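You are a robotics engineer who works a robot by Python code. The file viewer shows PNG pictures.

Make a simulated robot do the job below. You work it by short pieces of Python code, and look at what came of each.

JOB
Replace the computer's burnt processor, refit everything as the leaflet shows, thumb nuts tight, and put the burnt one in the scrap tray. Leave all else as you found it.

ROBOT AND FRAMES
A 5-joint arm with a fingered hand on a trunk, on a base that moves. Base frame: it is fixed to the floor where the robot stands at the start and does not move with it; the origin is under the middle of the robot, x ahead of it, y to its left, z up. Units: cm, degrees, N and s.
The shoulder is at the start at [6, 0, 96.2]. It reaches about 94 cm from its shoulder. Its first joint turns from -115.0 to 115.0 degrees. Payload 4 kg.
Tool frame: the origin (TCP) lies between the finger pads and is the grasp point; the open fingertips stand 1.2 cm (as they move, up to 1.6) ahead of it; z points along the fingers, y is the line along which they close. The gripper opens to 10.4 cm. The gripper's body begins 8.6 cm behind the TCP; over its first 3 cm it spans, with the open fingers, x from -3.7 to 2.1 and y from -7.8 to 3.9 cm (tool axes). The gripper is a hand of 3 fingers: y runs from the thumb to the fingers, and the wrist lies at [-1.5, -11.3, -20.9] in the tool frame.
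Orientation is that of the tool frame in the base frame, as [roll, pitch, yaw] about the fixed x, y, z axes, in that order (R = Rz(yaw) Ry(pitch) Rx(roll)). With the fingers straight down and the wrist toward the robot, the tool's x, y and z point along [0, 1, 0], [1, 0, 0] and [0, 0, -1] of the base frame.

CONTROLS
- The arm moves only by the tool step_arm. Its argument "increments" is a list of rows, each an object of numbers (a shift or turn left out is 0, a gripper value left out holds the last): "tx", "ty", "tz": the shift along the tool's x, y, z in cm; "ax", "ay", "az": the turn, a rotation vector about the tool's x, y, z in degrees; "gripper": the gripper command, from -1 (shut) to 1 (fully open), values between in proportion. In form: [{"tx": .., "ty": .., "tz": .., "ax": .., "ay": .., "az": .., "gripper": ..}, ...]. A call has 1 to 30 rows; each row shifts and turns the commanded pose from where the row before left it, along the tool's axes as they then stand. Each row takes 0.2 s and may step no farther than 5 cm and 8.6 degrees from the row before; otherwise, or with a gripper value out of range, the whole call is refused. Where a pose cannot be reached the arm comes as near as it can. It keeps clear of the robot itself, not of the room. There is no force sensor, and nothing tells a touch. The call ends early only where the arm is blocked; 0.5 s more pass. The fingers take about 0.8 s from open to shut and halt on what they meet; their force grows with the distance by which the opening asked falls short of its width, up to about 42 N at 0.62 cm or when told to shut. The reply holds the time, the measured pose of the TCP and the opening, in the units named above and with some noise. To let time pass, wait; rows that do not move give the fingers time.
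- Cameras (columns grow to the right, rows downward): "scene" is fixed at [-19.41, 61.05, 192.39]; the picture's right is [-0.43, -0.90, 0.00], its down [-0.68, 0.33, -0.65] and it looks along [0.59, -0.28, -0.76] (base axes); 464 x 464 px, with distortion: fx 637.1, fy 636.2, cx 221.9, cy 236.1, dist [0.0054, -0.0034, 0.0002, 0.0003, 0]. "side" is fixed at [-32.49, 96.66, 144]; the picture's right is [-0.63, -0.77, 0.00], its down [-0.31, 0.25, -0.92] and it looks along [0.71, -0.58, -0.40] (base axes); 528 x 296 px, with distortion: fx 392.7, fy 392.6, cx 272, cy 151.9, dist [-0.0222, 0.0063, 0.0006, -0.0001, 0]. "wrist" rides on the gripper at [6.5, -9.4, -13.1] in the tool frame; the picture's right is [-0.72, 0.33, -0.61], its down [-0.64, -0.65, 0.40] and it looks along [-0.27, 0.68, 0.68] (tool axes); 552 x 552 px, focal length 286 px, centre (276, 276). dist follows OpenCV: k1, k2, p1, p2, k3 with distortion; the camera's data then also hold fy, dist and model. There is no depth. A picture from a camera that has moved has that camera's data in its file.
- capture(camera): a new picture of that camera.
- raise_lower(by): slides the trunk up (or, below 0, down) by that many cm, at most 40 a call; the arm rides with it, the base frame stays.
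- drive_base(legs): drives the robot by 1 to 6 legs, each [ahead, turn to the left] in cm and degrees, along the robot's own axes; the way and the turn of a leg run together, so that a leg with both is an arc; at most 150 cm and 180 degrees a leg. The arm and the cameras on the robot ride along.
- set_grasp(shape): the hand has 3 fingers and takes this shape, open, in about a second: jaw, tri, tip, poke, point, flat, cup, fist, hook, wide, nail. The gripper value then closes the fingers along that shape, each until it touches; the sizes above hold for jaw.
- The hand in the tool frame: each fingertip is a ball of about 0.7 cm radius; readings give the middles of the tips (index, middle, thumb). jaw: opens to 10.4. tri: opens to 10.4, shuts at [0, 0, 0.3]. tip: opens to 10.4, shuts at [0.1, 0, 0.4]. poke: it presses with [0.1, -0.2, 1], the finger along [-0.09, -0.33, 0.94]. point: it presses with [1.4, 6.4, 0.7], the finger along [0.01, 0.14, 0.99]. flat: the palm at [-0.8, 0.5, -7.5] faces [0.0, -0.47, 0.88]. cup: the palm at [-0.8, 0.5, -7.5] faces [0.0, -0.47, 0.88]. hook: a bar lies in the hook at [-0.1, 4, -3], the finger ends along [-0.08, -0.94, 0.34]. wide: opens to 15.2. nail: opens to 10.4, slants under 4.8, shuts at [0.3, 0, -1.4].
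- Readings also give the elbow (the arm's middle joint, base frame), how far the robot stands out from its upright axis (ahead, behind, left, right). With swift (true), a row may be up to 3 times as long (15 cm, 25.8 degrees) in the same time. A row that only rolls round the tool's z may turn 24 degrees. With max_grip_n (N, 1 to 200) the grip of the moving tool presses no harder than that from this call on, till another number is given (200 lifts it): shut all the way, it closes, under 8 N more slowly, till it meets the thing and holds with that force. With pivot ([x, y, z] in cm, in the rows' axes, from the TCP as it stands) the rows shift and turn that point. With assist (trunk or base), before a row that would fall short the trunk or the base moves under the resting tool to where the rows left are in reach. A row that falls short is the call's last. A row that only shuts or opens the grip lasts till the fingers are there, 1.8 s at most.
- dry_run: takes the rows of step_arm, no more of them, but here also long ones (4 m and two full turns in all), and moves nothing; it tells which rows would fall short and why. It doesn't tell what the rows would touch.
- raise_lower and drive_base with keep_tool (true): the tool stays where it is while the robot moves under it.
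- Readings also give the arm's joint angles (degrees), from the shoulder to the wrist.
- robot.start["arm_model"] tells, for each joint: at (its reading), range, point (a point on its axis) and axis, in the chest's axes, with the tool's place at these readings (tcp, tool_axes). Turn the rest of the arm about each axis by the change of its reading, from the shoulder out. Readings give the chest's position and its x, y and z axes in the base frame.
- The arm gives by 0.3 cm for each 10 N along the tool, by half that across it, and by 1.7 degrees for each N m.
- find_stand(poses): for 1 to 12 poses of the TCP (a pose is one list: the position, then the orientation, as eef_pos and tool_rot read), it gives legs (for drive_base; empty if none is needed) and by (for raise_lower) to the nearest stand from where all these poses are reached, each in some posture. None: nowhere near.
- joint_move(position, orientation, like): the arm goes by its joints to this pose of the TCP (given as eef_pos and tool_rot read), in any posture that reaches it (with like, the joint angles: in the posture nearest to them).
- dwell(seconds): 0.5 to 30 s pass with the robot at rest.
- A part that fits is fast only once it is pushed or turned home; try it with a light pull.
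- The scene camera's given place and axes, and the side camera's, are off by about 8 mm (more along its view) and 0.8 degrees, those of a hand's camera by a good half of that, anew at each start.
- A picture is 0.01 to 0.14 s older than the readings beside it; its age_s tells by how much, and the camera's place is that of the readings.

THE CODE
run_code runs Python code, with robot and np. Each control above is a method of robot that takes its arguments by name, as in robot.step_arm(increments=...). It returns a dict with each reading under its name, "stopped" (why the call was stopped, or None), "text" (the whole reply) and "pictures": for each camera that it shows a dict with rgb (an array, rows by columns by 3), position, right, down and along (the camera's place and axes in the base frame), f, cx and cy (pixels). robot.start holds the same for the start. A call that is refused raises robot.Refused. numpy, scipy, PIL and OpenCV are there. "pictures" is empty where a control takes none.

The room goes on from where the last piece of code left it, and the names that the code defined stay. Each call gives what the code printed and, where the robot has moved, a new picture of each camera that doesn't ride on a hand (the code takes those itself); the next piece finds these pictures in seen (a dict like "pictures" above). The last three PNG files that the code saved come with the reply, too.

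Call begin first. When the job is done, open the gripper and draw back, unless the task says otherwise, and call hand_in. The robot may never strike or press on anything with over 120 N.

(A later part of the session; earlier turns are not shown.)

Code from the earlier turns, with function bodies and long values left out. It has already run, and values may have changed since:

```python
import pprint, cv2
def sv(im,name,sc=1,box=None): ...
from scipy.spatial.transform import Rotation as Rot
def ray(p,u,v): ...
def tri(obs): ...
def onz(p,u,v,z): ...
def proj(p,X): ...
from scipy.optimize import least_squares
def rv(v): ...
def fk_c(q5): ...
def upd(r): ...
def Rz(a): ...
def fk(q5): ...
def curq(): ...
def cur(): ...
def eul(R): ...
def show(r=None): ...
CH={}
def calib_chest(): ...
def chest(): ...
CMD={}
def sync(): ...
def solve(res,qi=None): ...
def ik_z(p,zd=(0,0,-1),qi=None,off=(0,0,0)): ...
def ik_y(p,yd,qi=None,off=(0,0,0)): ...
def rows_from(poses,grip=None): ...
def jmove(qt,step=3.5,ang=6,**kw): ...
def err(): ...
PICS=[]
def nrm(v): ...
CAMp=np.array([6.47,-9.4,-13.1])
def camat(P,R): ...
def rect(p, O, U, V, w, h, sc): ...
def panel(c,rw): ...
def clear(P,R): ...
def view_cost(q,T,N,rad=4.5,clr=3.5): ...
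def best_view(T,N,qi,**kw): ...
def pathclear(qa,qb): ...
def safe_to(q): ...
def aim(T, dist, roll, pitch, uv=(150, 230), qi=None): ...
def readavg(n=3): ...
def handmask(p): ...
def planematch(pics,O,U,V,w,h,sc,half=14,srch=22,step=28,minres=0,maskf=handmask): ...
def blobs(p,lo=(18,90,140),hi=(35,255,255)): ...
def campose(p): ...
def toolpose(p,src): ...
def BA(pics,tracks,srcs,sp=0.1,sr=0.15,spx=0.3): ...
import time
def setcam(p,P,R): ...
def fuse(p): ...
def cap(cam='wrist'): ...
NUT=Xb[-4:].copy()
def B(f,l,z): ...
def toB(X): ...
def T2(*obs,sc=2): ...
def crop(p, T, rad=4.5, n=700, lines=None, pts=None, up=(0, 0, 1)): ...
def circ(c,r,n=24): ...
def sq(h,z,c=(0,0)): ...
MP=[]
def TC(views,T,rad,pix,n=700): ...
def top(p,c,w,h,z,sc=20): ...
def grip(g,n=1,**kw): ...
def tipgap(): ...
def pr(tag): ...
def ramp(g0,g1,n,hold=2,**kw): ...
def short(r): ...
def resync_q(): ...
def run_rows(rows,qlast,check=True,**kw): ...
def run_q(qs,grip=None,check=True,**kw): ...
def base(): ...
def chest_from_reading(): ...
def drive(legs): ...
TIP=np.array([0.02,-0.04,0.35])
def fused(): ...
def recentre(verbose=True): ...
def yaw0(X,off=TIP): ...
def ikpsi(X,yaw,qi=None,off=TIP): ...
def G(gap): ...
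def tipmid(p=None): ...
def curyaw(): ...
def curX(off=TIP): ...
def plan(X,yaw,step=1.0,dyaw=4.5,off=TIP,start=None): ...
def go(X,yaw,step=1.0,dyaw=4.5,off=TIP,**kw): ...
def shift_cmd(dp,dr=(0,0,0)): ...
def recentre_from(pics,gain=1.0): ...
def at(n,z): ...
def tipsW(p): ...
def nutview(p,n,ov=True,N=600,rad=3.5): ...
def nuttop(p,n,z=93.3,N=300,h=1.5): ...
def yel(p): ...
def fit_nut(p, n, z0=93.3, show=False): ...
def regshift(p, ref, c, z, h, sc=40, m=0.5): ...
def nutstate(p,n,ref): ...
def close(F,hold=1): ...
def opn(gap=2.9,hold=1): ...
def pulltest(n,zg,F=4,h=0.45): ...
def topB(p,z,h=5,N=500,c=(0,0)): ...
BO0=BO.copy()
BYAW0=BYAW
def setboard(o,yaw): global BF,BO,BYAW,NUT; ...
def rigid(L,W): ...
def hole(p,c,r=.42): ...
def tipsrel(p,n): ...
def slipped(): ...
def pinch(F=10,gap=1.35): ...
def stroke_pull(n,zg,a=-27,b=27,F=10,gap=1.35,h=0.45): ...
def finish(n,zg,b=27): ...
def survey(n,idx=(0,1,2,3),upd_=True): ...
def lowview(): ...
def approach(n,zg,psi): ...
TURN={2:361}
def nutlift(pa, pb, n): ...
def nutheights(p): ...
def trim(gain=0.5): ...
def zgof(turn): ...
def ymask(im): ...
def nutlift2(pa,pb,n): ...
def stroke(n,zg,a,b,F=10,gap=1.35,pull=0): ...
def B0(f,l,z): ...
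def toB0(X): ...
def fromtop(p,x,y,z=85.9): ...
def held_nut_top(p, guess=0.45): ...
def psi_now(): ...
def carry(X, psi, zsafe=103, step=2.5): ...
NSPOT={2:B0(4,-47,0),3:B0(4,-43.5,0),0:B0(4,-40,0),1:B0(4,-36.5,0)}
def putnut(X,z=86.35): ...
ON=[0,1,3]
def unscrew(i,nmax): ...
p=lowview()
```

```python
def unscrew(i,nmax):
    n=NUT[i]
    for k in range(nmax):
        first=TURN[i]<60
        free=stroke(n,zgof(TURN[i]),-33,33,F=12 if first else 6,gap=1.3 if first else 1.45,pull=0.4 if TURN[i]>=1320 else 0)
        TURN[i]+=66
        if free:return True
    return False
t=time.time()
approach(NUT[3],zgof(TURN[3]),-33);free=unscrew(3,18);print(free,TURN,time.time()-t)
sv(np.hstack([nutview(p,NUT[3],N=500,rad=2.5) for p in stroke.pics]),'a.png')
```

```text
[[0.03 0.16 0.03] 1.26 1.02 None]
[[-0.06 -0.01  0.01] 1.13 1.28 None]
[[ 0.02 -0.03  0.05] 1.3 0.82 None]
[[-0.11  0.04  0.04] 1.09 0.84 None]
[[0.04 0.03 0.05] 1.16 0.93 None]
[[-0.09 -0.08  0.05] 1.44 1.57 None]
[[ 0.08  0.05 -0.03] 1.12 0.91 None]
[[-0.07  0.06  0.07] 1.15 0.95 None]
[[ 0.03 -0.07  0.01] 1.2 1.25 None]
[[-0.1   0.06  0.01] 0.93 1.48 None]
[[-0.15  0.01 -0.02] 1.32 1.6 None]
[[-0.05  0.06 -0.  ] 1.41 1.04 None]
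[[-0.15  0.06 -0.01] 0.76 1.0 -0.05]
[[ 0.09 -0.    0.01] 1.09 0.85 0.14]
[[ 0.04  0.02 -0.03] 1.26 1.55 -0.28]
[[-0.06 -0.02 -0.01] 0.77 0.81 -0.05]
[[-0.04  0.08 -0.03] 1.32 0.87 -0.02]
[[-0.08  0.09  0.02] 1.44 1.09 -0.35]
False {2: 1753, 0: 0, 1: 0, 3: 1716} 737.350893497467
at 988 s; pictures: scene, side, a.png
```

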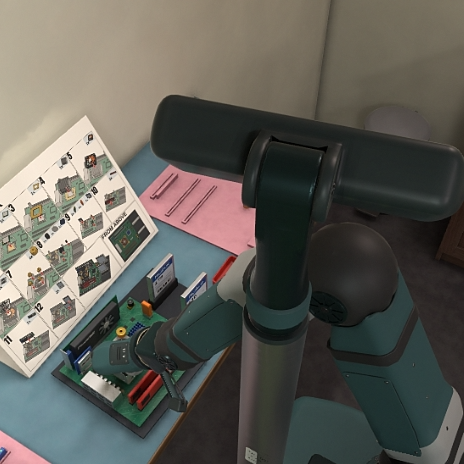

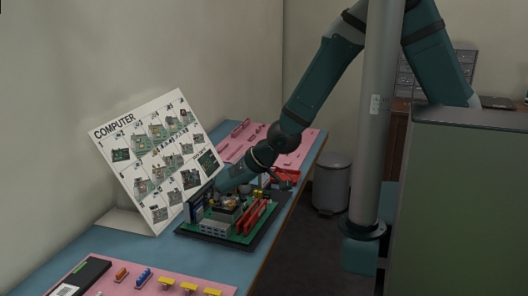

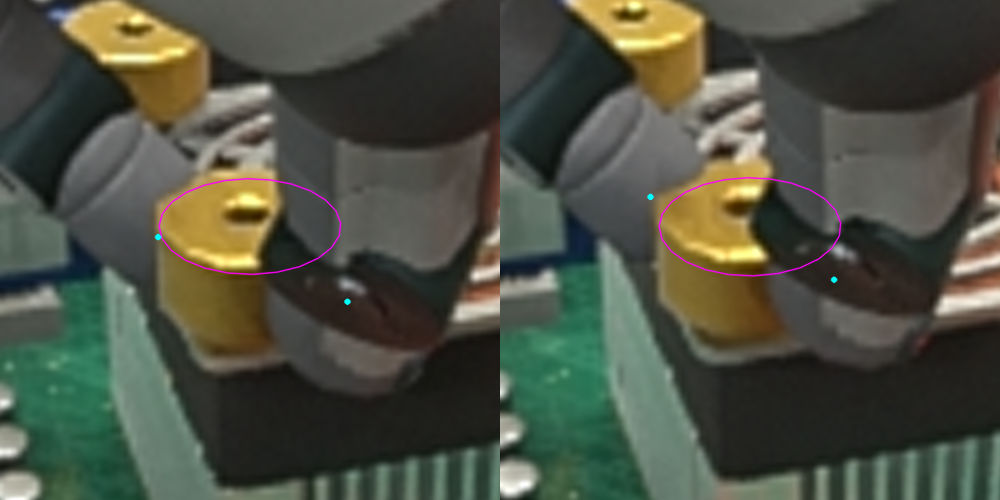

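```python
def nutlift2(pa,pb,n):
    A,Bm=[crop(p,at(n,93),2.5,250) for p in(pa,pb)]
    ga,gb=[cv2.cvtColor(x,cv2.COLOR_RGB2GRAY).astype(np.float32) for x in(A,Bm)]
    def shift(y0,y1,x0,x1,a=ga,b=gb,m=18,my=18):
        cc=cv2.matchTemplate(b[y0-my:y1+m,x0-m:x1+m],a[y0:y1,x0:x1],cv2.TM_CCOEFF_NORMED);_,mx,_,(u,v)=cv2.minMaxLoc(cc);return u-m,v-my,mx
    bx,by,m1=shift(178,232,25,135)
    ya,yb=[x.astype(np.float32)@np.array([.5,.5,-1],np.float32) for x in(A,Bm)]
    nx,ny,m2=shift(105,172,72,122,ya,yb,18,35)
    v=n-pa['position'];return round(float((by-ny)/50/(np.hypot(*v[:2])/np.linalg.norm(v))),2)
print(nutlift2(*stroke.pics,NUT[3]))
ps=survey(NUT[3],(0,1));p=lowview();print(nutheights(p),TURN)
sv(crop(p,B(0,0,92.5),4.5,1000,lines=[circ(n,.9) for n in NUT]),'a.png')
```

```text
-0.05
board shift [-0.11 -0.02] 0.13 [np.float64(0.0), np.float64(0.0)]
[-0.13 -0.14  0.2   0.15] {2: 1753, 0: 0, 1: 0, 3: 1716}
at 996 s; pictures: scene, side, a.png
```

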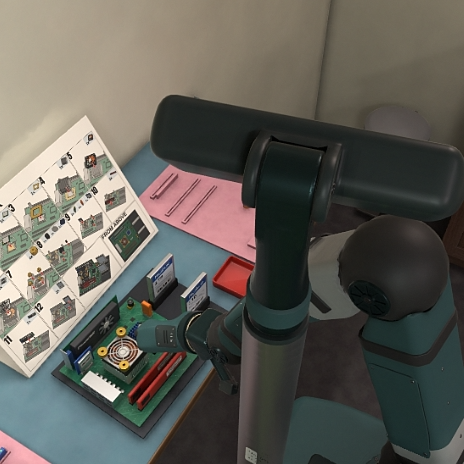

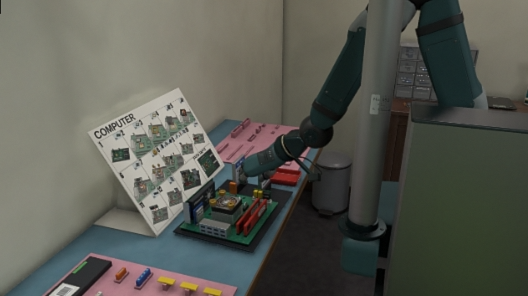

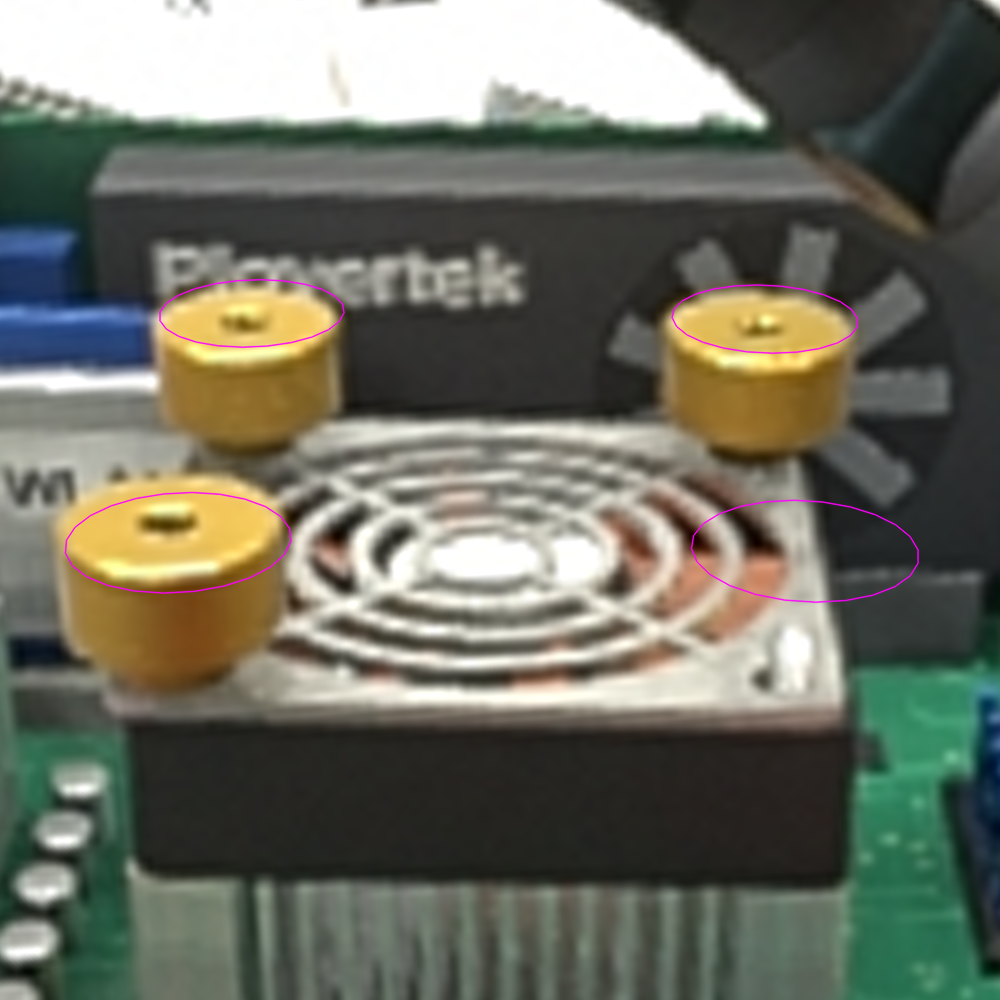

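```python
approach(NUT[3],zgof(TURN[3]),-33);free=unscrew(3,5);print(free,TURN)
sv(np.hstack([nutview(p,NUT[3],N=500,rad=2.5) for p in stroke.pics]),'a.png')
```

```text
FREE? 0.26
True {2: 1753, 0: 0, 1: 0, 3: 1782}
at 1008 s; pictures: scene, side, a.png
```

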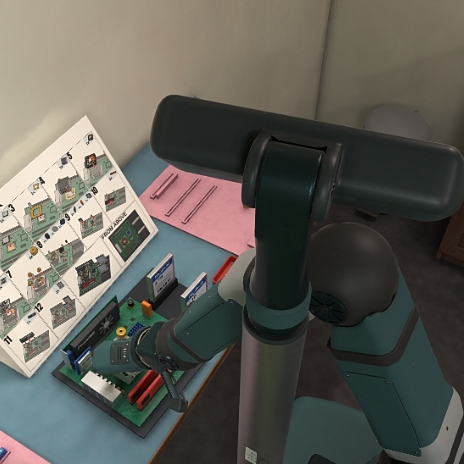

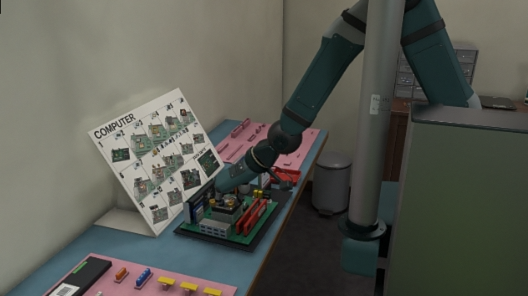

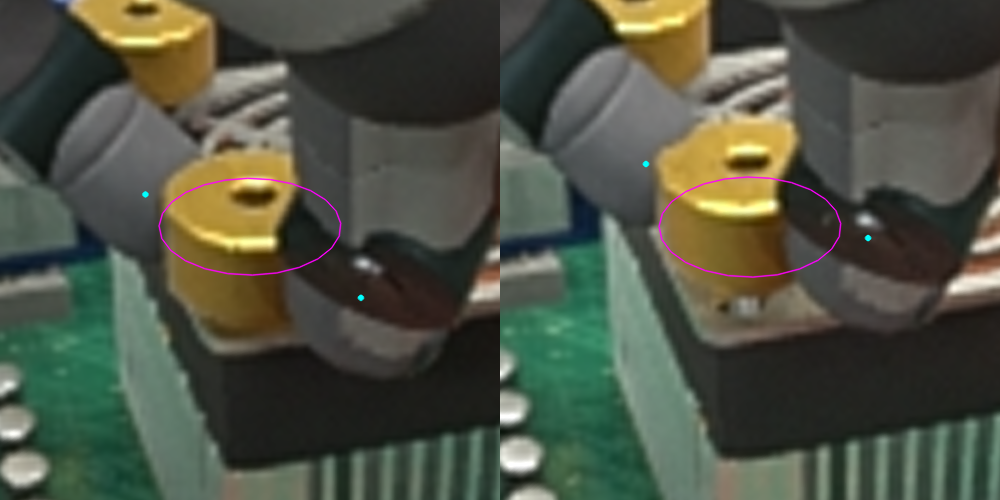

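```python
def liftnut(n):
    v=[]
    for h in(0.5,0.8):
        go(curX()+[0,0,h],curyaw(),step=.25);p=cap();pr(h);print(tipmid(p)-curX());v.append(crop(p,at(n,93.5),2.5,500,pts=tipsW(p)[::2]))
        if abs((tipmid(p)-curX())[2])>.3:break
    sv(np.hstack(v),'a.png')
liftnut(NUT[3])
```

```text
0.5 1.72 1.34 [0.12, 1.33, 0.36] [-0.1, -1.41, 0.2] 1008.6
[0.13 0.   0.03]
0.8 1.82 1.3 [0.12, 1.33, 0.36] [0.01, -1.37, 0.18] 1009.9
[0.12 0.06 0.01]
at 1010 s; pictures: scene, side, a.png
```

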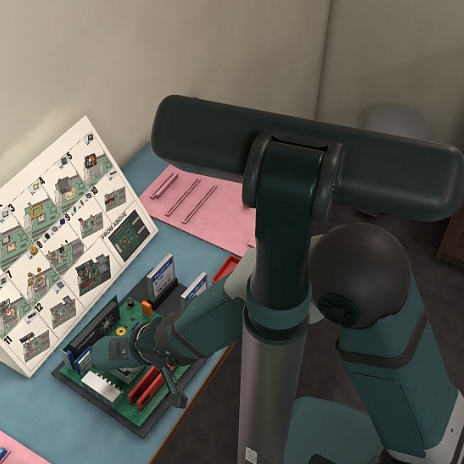

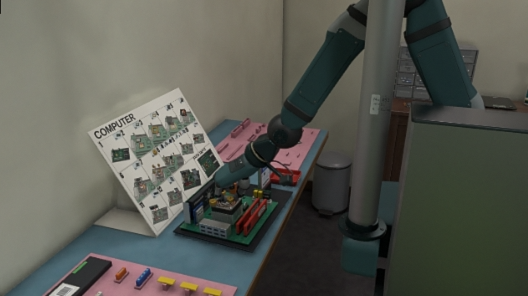

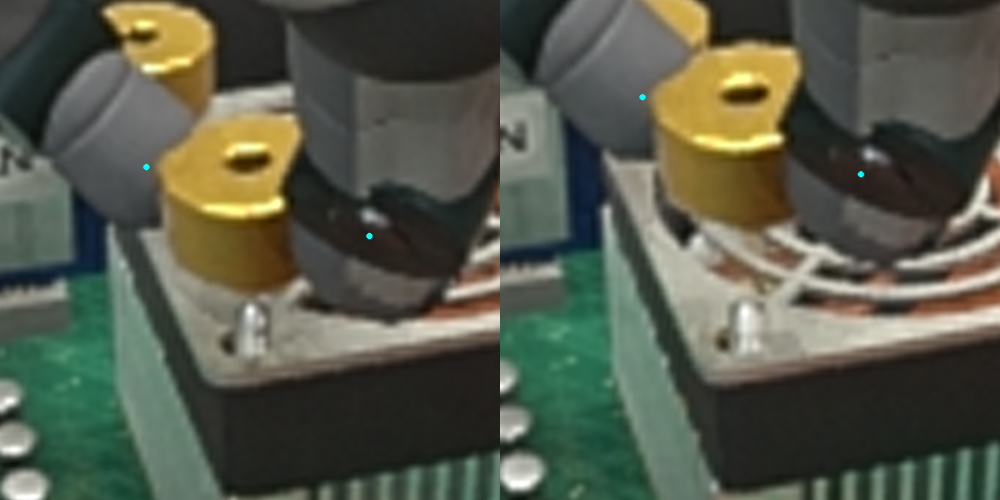

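```python
a=PICS[-1];upd(robot.dwell(seconds=5));b=cap();pr('')
sv(np.hstack([cv2.resize(p['rgb'][295:375,230:310],None,fx=7,fy=7,interpolation=cv2.INTER_CUBIC) for p in(PICS[-3],a,b)]),'a.png')
```

```text
1.67 1.3 [0.12, 1.33, 0.36] [0.01, -1.37, 0.18] 1014.9
at 1015 s; pictures: scene, side, a.png
```

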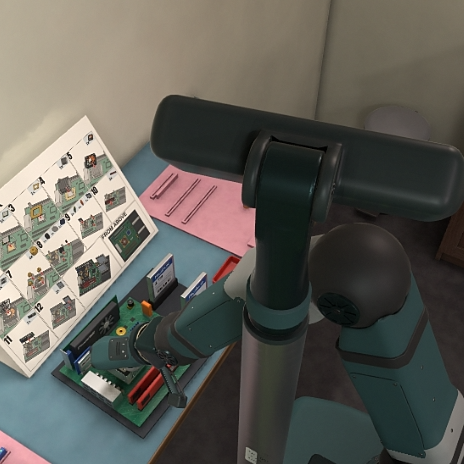

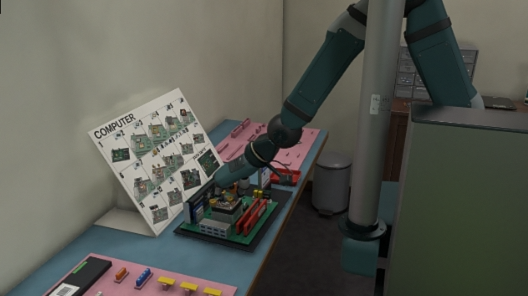

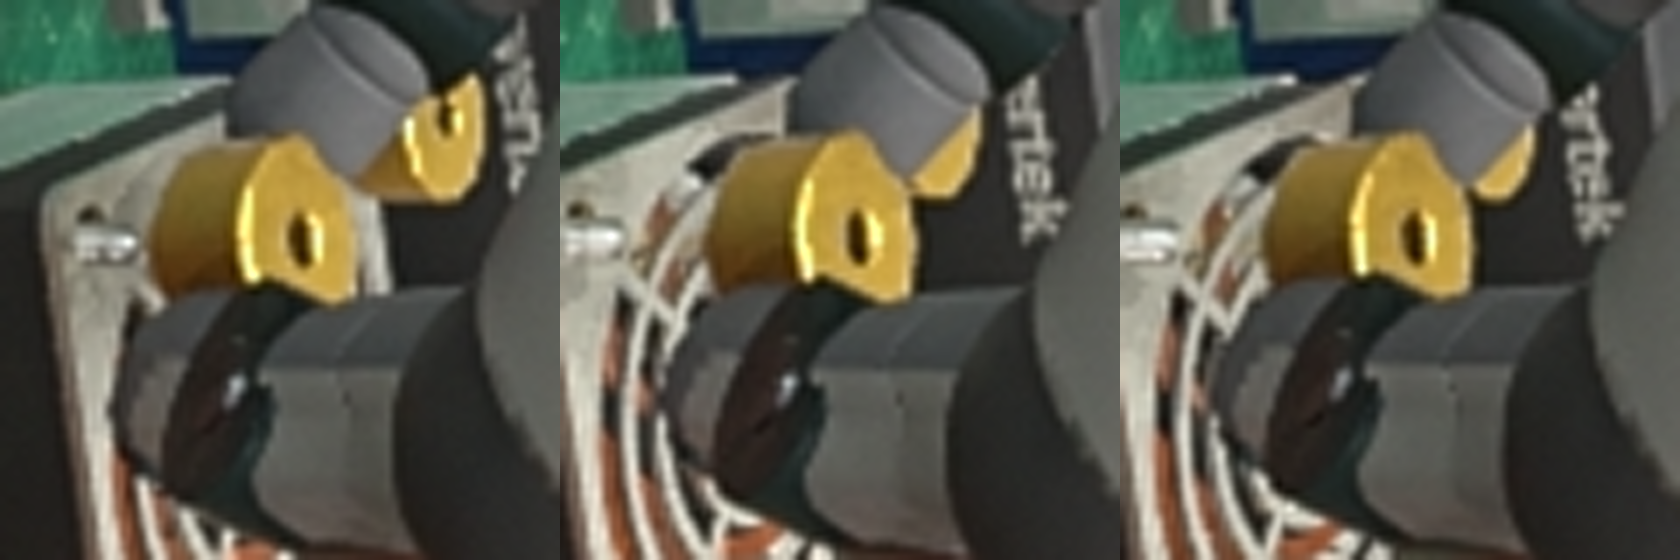

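```python
carry(at(NSPOT[3],89.5),33);pr('');sv(putnut(NSPOT[3],86.5),'a.png')
carry(B(-2.5,-5,100),0);trim(.7);ps=survey(NUT[1],(0,1))
approach(NUT[1],zgof(0),-33);a=cap();go(curX(),yaw0(NUT[1]));b=cap();go(curX(),yaw0(NUT[1])+33);c=cap()
print([tipmid(p)-curX() for p in(a,b,c)])
sv(np.hstack([crop(p,at(NUT[1],94),5,520) for p in(a,b,c)]),'b.png')
```

```text
1.71 1.41 [0.12, 1.33, 0.36] [0.13, -1.48, 0.19] 1021.1
z 86.45 [-0.08  0.07 -0.05]
board shift [0.06 0.06] -0.18 [np.float64(0.01), np.float64(0.01)]
[array([0.07, 0.09, 0.13]), array([0.09, 0.03, 0.19]), array([0.03, 0.02, 0.09])]
at 1045 s; pictures: scene, side, a.png, b.png
```

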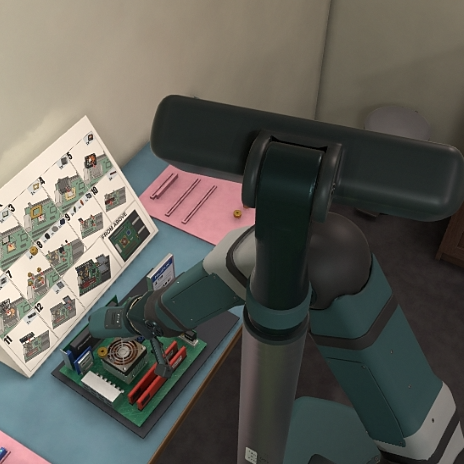

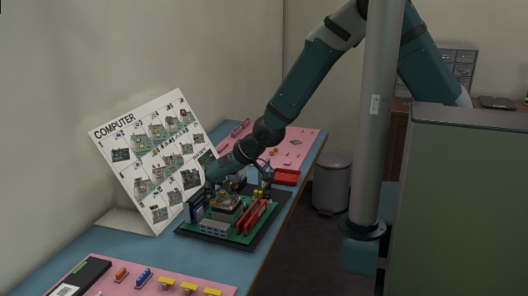

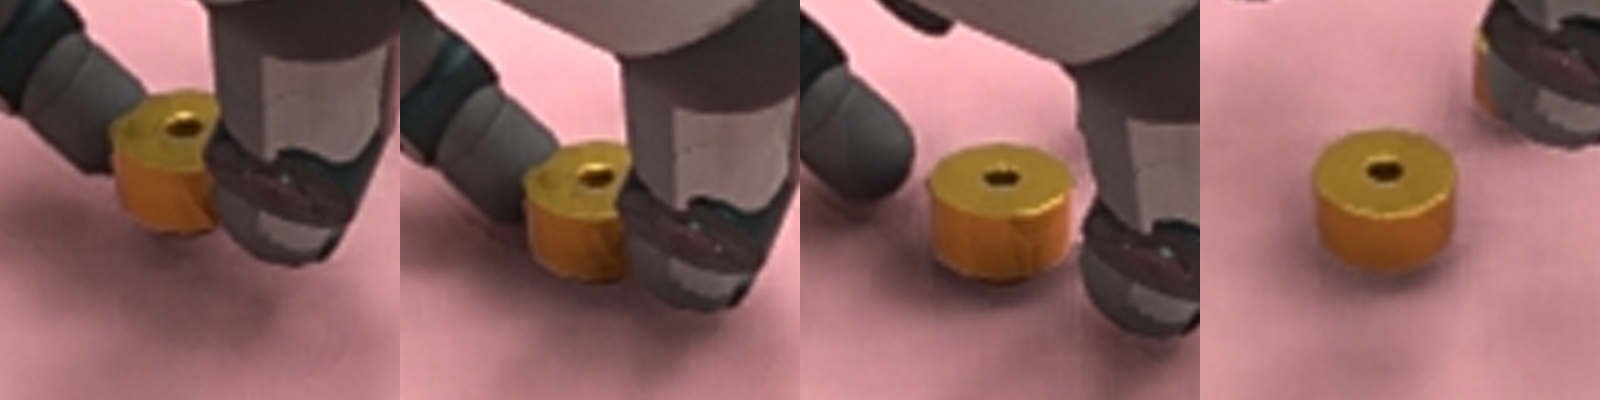

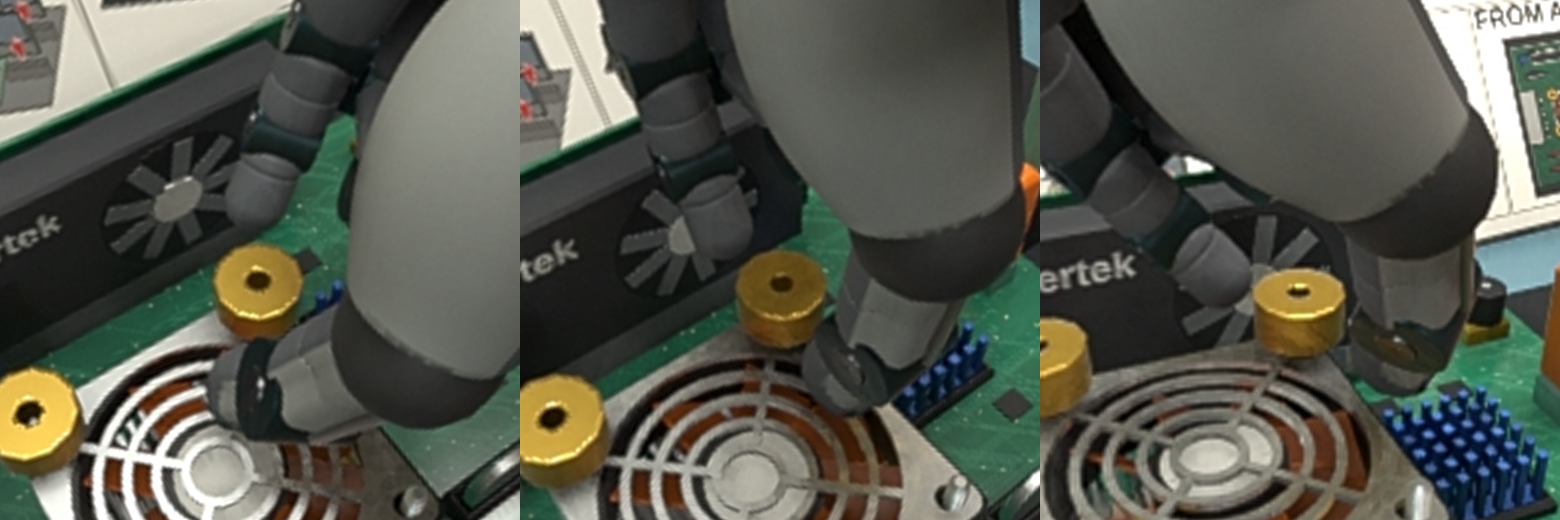

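```python
def unscrew(i,nmax):
    n=NUT[i]
    for k in range(nmax):
        first=TURN[i]<60
        free=stroke(n,zgof(TURN[i])-.04,-33,33,F=12 if first else 8,gap=1.3 if first else 1.45,pull=0.4 if TURN[i]>=1500 else 0)
        TURN[i]+=66
        if free:return True
    return False
t=time.time();free=unscrew(1,14);print(free,TURN,time.time()-t)
ps=survey(NUT[1],(0,1),False);p=lowview();print(nutheights(p))
sv(crop(p,B(0,0,92.5),4.5,1000,lines=[circ(n,.9) for n in NUT]),'a.png')
```

```text
[[0.02 0.15 0.17] 1.23 1.22 None]
[[ 0.   -0.02  0.23] 0.99 1.06 None]
[[-0.01 -0.09  0.14] 0.86 1.53 None]
[[-0.01  0.05  0.14] 1.05 1.46 None]
[[-0.11  0.02  0.12] 1.38 1.46 None]
[[-0.02  0.05  0.11] 1.12 1.25 None]
[[0.08 0.03 0.06] 1.4 1.37 None]
[[-0.04  0.09  0.02] 1.27 0.65 None]
[[ 0.06  0.05 -0.01] 0.83 1.54 None]
[[-0.03 -0.09  0.04] 1.59 1.34 None]
[[ 0.07  0.06 -0.09] 1.41 1.38 None]
[[-0.17  0.28 -0.34] 1.1 1.22 None]
[[-0.04 -0.26  0.11] 1.4 1.08 None]
[[-0.08 -0.09  0.08] 1.49 1.49 None]
False {2: 1753, 0: 0, 1: 924, 3: 1782} 637.4189479351044
board shift [ 0.09 -0.05] 2.05 [np.float64(0.04), np.float64(0.04)]
[-0.05  0.17  0.18 -0.09]
at 1211 s; pictures: scene, side, a.png
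```

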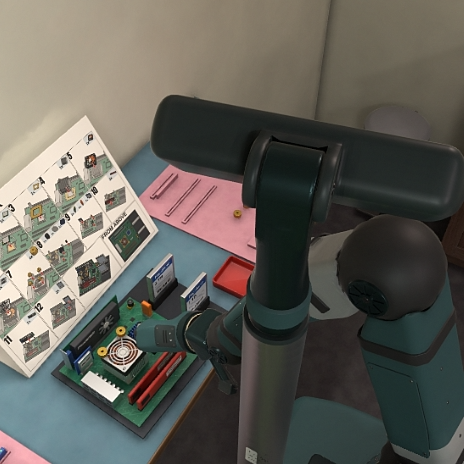

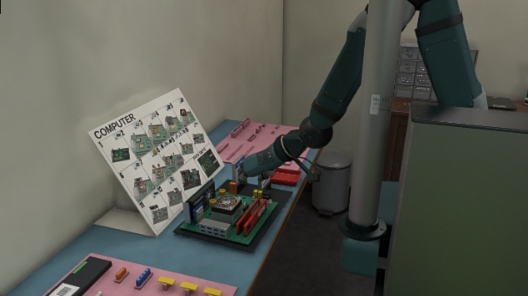

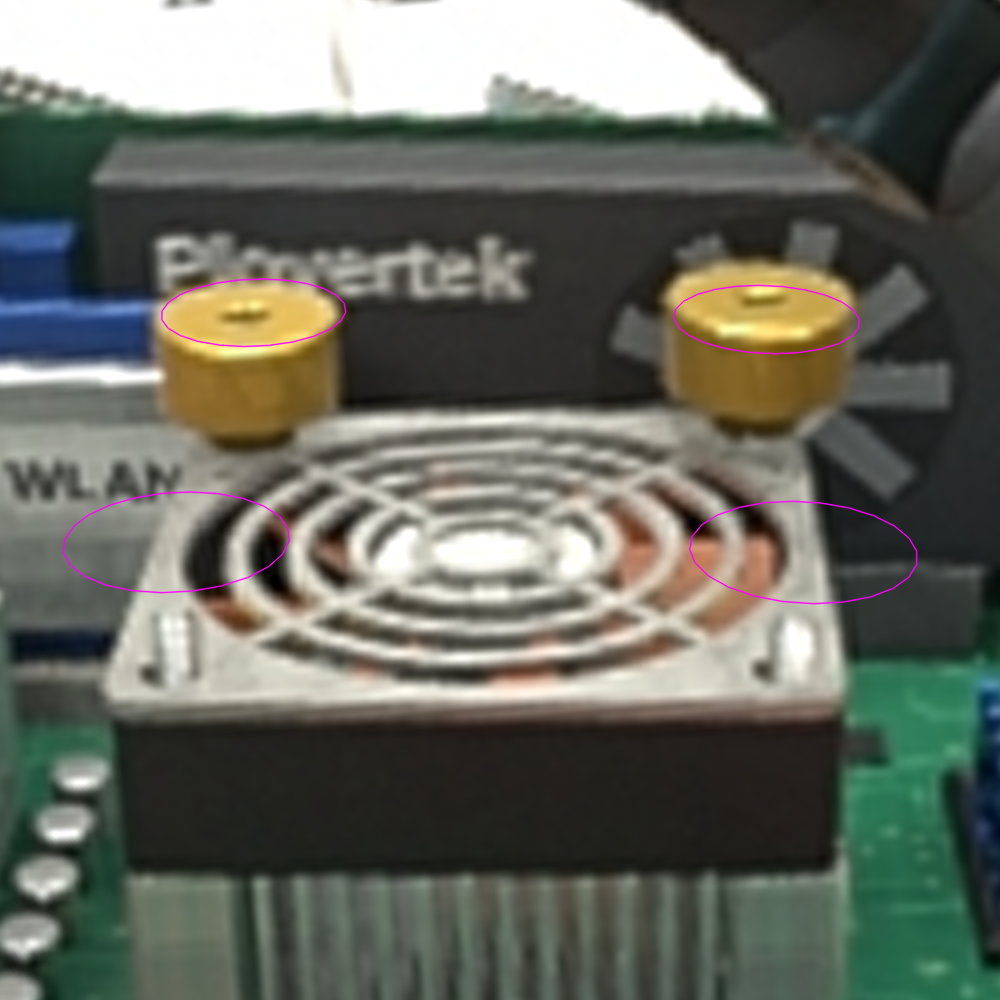

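```python
def zgof(turn): return max(92.86,92.78+turn/360*0.068)
def unscrew(i,nmax,pullfrom=1050):
    n=NUT[i]
    for k in range(nmax):
        first=TURN[i]<60
        free=stroke(n,zgof(TURN[i]),-33,33,F=12 if first else 8,gap=1.3 if first else 1.45,pull=0.4 if TURN[i]>=pullfrom else 0)
        TURN[i]+=66
        if free:return True
    return False
trim(.8);approach(NUT[1],zgof(TURN[1]),-33)
free=unscrew(1,13);print(free,TURN)
sv(np.hstack([nutview(p,NUT[1],N=500,rad=2.5) for p in stroke.pics]),'a.png')
```

```text
[[-0.05 -0.    0.12] 1.39 0.88 None]
[[ 0.01 -0.02  0.04] 1.41 1.36 None]
[[-0.06  0.03  0.16] 1.39 1.37 -0.02]
FREE? 0.67
True {2: 1753, 0: 0, 1: 1188, 3: 1782}
at 1258 s; pictures: scene, side, a.png
```

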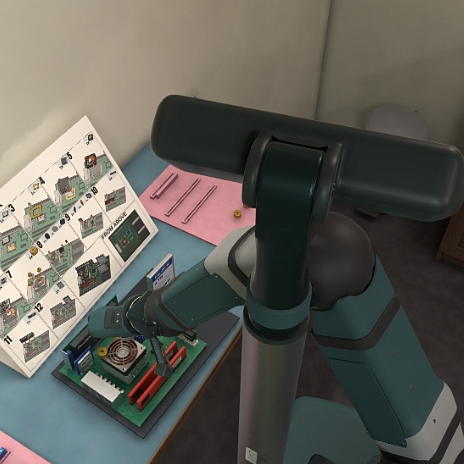

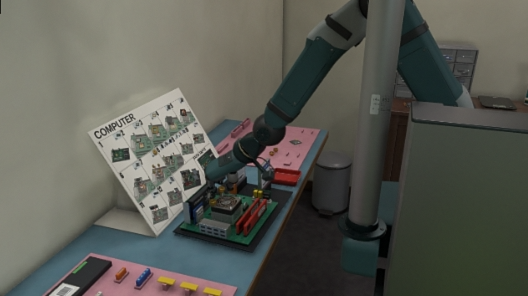

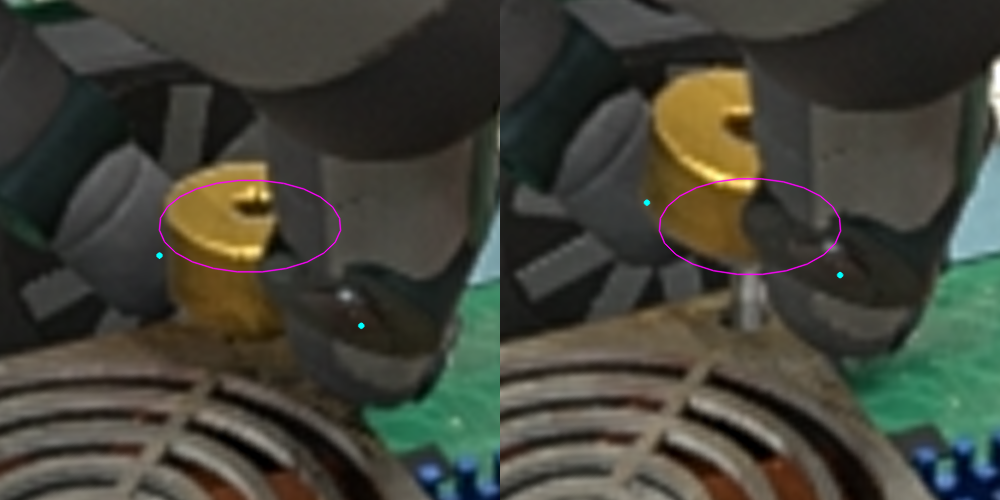

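```python
a=stroke.pics[1];pr('');upd(robot.dwell(seconds=2));b=cap();pr('')
def rawz(p,sc=6): return cv2.resize(p['rgb'][285:380,225:320],None,fx=sc,fy=sc,interpolation=cv2.INTER_CUBIC)
sv(np.hstack([crop(p,at(NUT[1],93.5),2.5,600,pts=tipsW(p)[::2]) for p in(a,b)]),'a.png');print(tipsrel(stroke.pics[0],NUT[1]),tipsrel(b,NUT[1]))
```

```text
0.61 1.06 [0.07, 1.24, 0.45] [0.01, -1.22, 0.34] 1258.2
 0.51 0.85 [0.04, 1.07, 0.54] [0.08, -1.18, 0.41] 1260.2
[array([ 1.1 ,  0.14, -0.72]), array([-1.37, -0.02, -0.65])] [array([ 1.1 ,  0.04, -0.3 ]), array([-1.15,  0.13, -0.2 ])]
at 1260 s; pictures: scene, side, a.png
```

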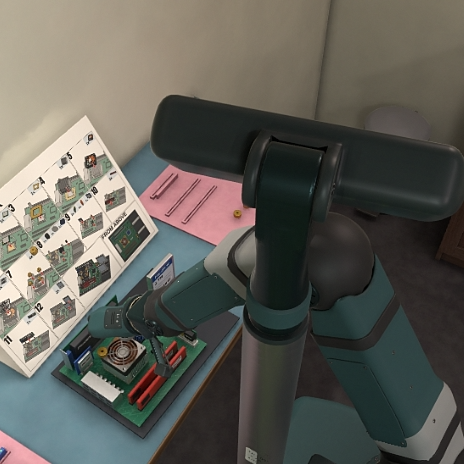

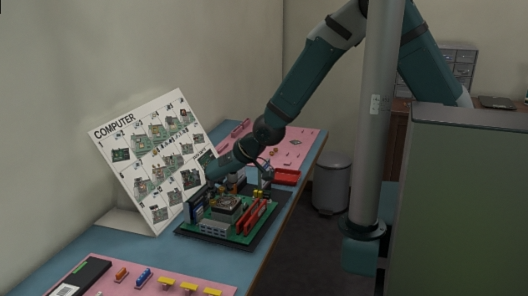

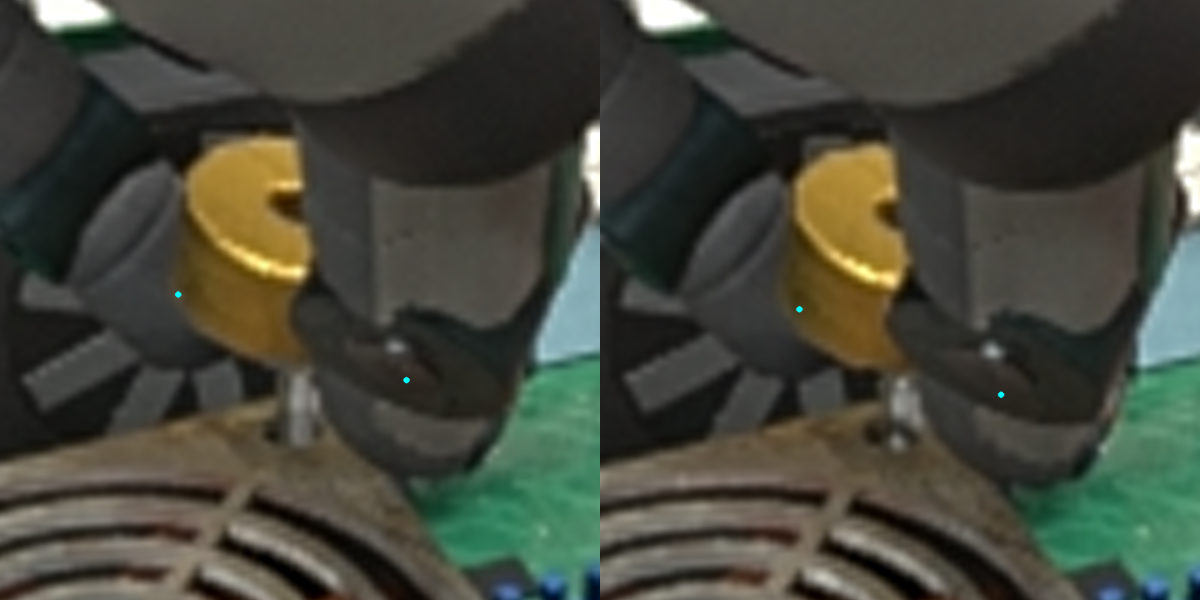

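```python
go(curX()+[0,0,.7],curyaw(),step=.7,check=False);go(B(0,0,93.6),curyaw(),step=1.2,check=False);v=[]
for i in range(3):
    p=cap();pr(i);v.append(crop(p,B(0,0,93.8),2.5,520,pts=tipsW(p)[::2]));upd(robot.dwell(seconds=1.5))
sv(np.hstack(v),'a.png')
```

```text
0 0.51 0.85 [0.04, 1.07, 0.54] [0.08, -1.18, 0.41] 1262.6
1 0.51 0.85 [0.04, 1.07, 0.54] [0.08, -1.18, 0.41] 1264.1
2 0.51 0.85 [0.04, 1.07, 0.54] [0.08, -1.18, 0.41] 1265.6
at 1267 s; pictures: scene, side, a.png
```

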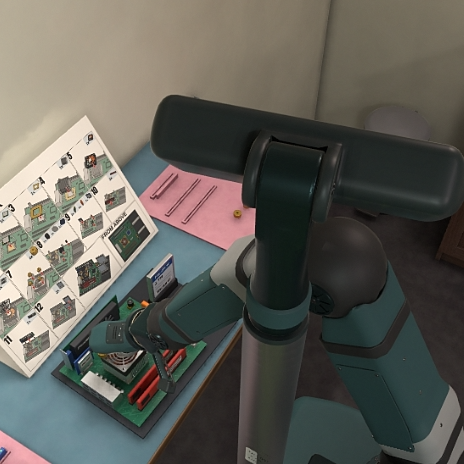

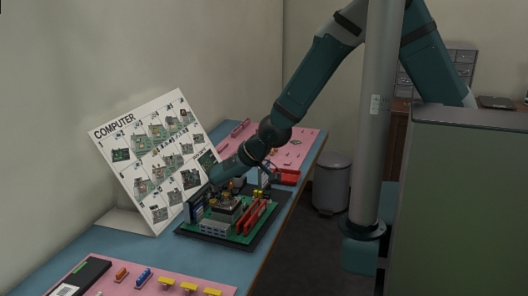

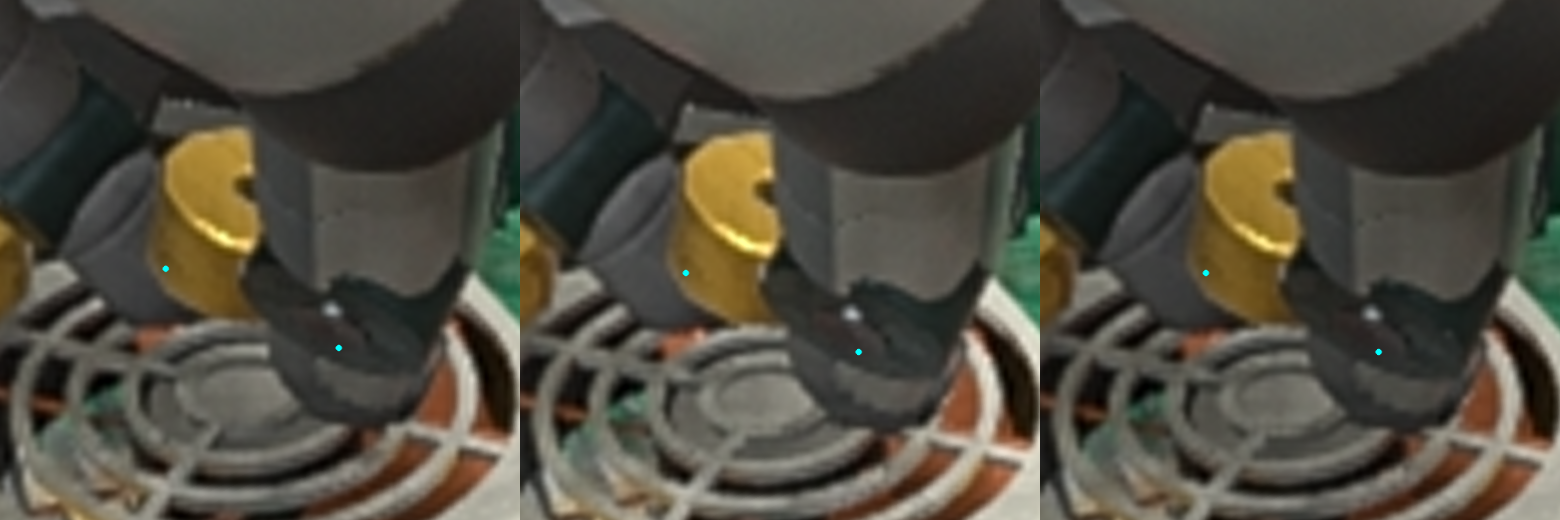

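```python
p=PICS[-1];im=crop(p,B(0,0,93.8),2.5,520)
rim=[(165,180),(170,200),(183,218),(205,238),(235,250),(253,250),(170,160),(187,143),(215,132),(248,131)]
rays=[ray(*crop.back(x,y)) for x,y in rim];hr=ray(*crop.back(252,189));m=tipmid(p)
def res(x):
    c=x[:3];n=nrm([x[3],x[4],1]);o=[]
    for a,d in rays:
        X=a+d*((c-a)@n)/(d@n);o.append(np.linalg.norm(X-c)-.87)
    a,d=hr;o+=list(np.cross(c-a,d));o.append(0.3*((c-n*.6-m)@d))
    return np.array(o)
o=least_squares(res,np.r_[m+[0,0,.9],0,-.3]);c=o.x[:3];n=nrm([o.x[3],o.x[4],1]);P,R=p['tool']
print(o.fun,c-m,n,np.degrees(np.arccos(n[2])),'tool',R.T@n,R.T@(c-P));ntool=R.T@n;ctool=R.T@(c-P)
for frac in(1,.7,.5):
    want=nrm(ntool*frac+(1-frac)*(R.T@[0,0,1]))
    q,e=solve(lambda P,R,q:np.r_[P+R@TIP-at(NSPOT[1],88),30*(R@want-[0,0,1])],ikpsi(at(NSPOT[1],88),yaw0(at(NSPOT[1],88))))
    P2,R2=fk(q);print(frac,q,e,'tips z',[(R2@(t-TIP))[2].round(2) for t in p['tips']],'nut bottom',(R2@(ctool-1.25*ntool-TIP))[2].round(2),'cam',toB0(P2+R2@CAMp))
```

```text
[-0.01 -0.01 -0.02  0.02  0.02 -0.03 -0.01 -0.    0.   -0.    0.02 -0.    0.02  0.01] [ 0.29 -0.02  1.2 ] [-0.14 -0.19  0.97] 13.936216642518248 tool [-0.36 -0.24 -0.9 ] [-0.65  0.07 -0.52]
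1 [-54.87  50.84  79.72  19.28 -46.13] 3.25444234931931e-14 tips z [np.float64(-0.45), np.float64(5.09), np.float64(0.2)] nut bottom -0.25 cam [ -3.74 -26.24 100.04]
0.7 [-54.66  49.49  83.49  13.21 -42.35] 8.157608317116594e-11 tips z [np.float64(-0.37), np.float64(5.14), np.float64(0.12)] nut bottom -0.22 cam [ -3.97 -25.74  99.44]
0.5 [-54.53  48.69  85.96   9.03 -40.2 ] 1.2579082383778337e-11 tips z [np.float64(-0.32), np.float64(5.15), np.float64(0.06)] nut bottom -0.2 cam [ -4.16 -25.44  99.01]
at 1267 s; pictures: none, as the robot has not moved
```

```python
NSPOT[0],NSPOT[1]=B0(4,-36.5,0),B0(4,-40,0)
want=nrm(ntool*.6+.4*(R.T@[0,0,1]))
def ik_n(X,want,off=TIP):
    q,e=solve(lambda P,R,q:np.r_[P+R@off-X,30*(R@want-[0,0,1])]);assert e<1e-3;return q
carry(at(NSPOT[1],89),33);pr('');trim(.7)
jmove(ik_n(at(NSPOT[1],88),want),step=1,ang=3);a,_=trim(.6);print(_)
jmove(ik_n(at(NSPOT[1],86.52),want),step=.4);b=cap();print([t[2].round(2) for t in tipsW(b)])
upd(robot.step_arm(increments=[{'gripper':G(g)} for g in(1.8,1.8,1.8,2.15,2.15,2.15,2.5,2.5,2.9,2.9)]));c=cap();pr('')
jmove(ik_n(at(NSPOT[1],89.5),want),step=.7);d=cap()
sv(np.hstack([crop(p,at(NSPOT[1],86.8),2.5,400) for p in(a,b,c,d)]),'a.png')
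```

```text
0.5 0.85 [0.04, 1.07, 0.54] [0.08, -1.18, 0.41] 1273.0
[ 0.01  0.1  -0.08]
[np.float64(86.59), np.float64(91.95), np.float64(86.91)]
 3.04 3.02 [0.03, 2.18, 0.38] [0.04, -2.24, 0.3] 1277.9
at 1279 s; pictures: scene, side, a.png
```

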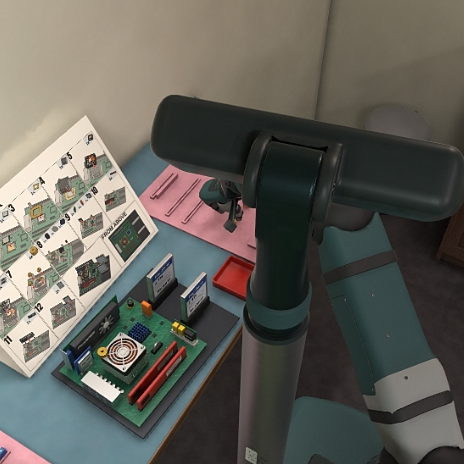

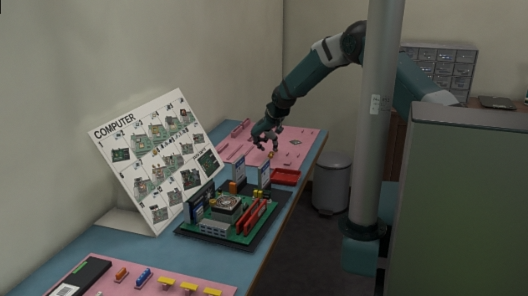

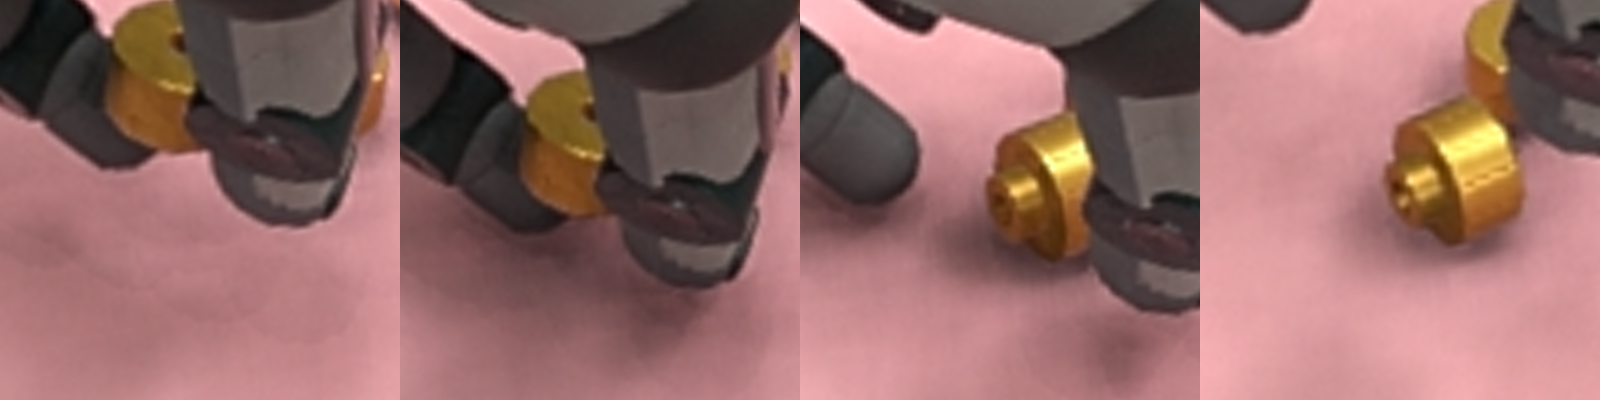

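```python
go(curX()+[0,0,2],curyaw());X=B0(2,-43,92);carry(X,0,zsafe=92);a=cap();go(X,curyaw()-40);b=cap();go(X,curyaw()+75);c=cap();go(X,curyaw()-35)
def top0(p,c,z,h=3,N=500): return rect(p,B0(c[0]+h,c[1]+h,z),-Rz(BYAW0)[:,1],-Rz(BYAW0)[:,0],2*h,2*h,N/(2*h)+1e-6)
sv(np.hstack([top0(p,(4,-41.5),86.4) for p in(a,b,c)]),'a.png');sv(np.hstack([crop(p,B0(4,-40.5,86.4),2.5,500) for p in(a,b,c)]),'b.png');LV=[a,b,c]
```

```text
Traceback (most recent call last):
  File "code64", line 2, in <module>
    go(curX()+[0,0,2],curyaw());X=B0(2,-43,92);carry(X,0,zsafe=92);a=cap();go(X,curyaw()-40);b=cap();go(X,curyaw()+75);c=cap();go(X,curyaw()-35)
    ~~^^^^^^^^^^^^^^^^^^^^^^^^^
  File "code26", line 17, in go
    def go(X,yaw,step=1.0,dyaw=4.5,off=TIP,**kw): return run_q(plan(X,yaw,step,dyaw,off),**kw)
                                                         ~~~~~^^^^^^^^^^^^^^^^^^^^^^^^^^^^^^^^
  File "code23", line 17, in run_q
    part=qs[i:i+30];r=run_rows(rows_from([fk(q) for q in part],grip),part[-1],check,**kw)
                      ~~~~~~~~^^^^^^^^^^^^^^^^^^^^^^^^^^^^^^^^^^^^^^^^^^^^^^^^^^^^^^^^^^^
  File "code23", line 9, in run_rows
    r=upd(robot.step_arm(increments=rows,**kw))
          ~~~~~~~~~~~~~~^^^^^^^^^^^^^^^^^^^^^^
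Refused: row 1 steps farther than a row can; nothing moved
at 1279 s; pictures: scene, side
```

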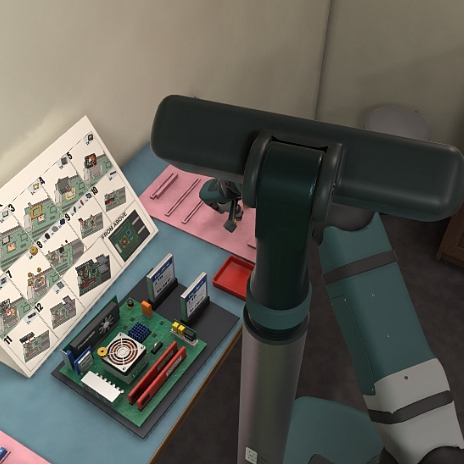

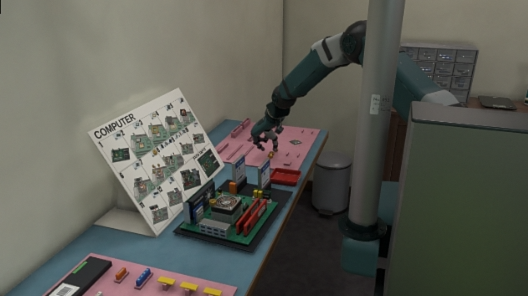

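```python
def run_q(qs,grip=None,check=True,**kw):
    out=[];qa=CMD['q']
    for q in qs:
        Pa,Ra=fk(qa);Pb_,Rb_=fk(q);n=int(np.ceil(max(1e-6,np.linalg.norm(Pb_-Pa)/4.5,np.degrees(Rot.from_matrix(Ra.T@Rb_).magnitude())/8)))
        out+=[qa+(q-qa)*k/n for k in range(1,n+1)];qa=q
    r=None
    for i in range(0,len(out),30):
        part=out[i:i+30];r=run_rows(rows_from([fk(q) for q in part],grip),part[-1],check,**kw)
    return r
go(curX()+[0,0,2],curyaw());X=B0(2,-43,92);carry(X,0,zsafe=92);a=cap();go(X,curyaw()-40);b=cap();go(X,curyaw()+75);c=cap();go(X,curyaw()-35)
def top0(p,c,z,h=3,N=500): return rect(p,B0(c[0]+h,c[1]+h,z),-Rz(BYAW0)[:,1],-Rz(BYAW0)[:,0],2*h,2*h,N/(2*h)+1e-6)
sv(np.hstack([top0(p,(4,-41.5),86.4) for p in(a,b,c)]),'a.png');sv(np.hstack([crop(p,B0(4,-40.5,86.4),2.5,500) for p in(a,b,c)]),'b.png');LV=[a,b,c]
```

```text
at 1291 s; pictures: scene, side, a.png, b.png
```

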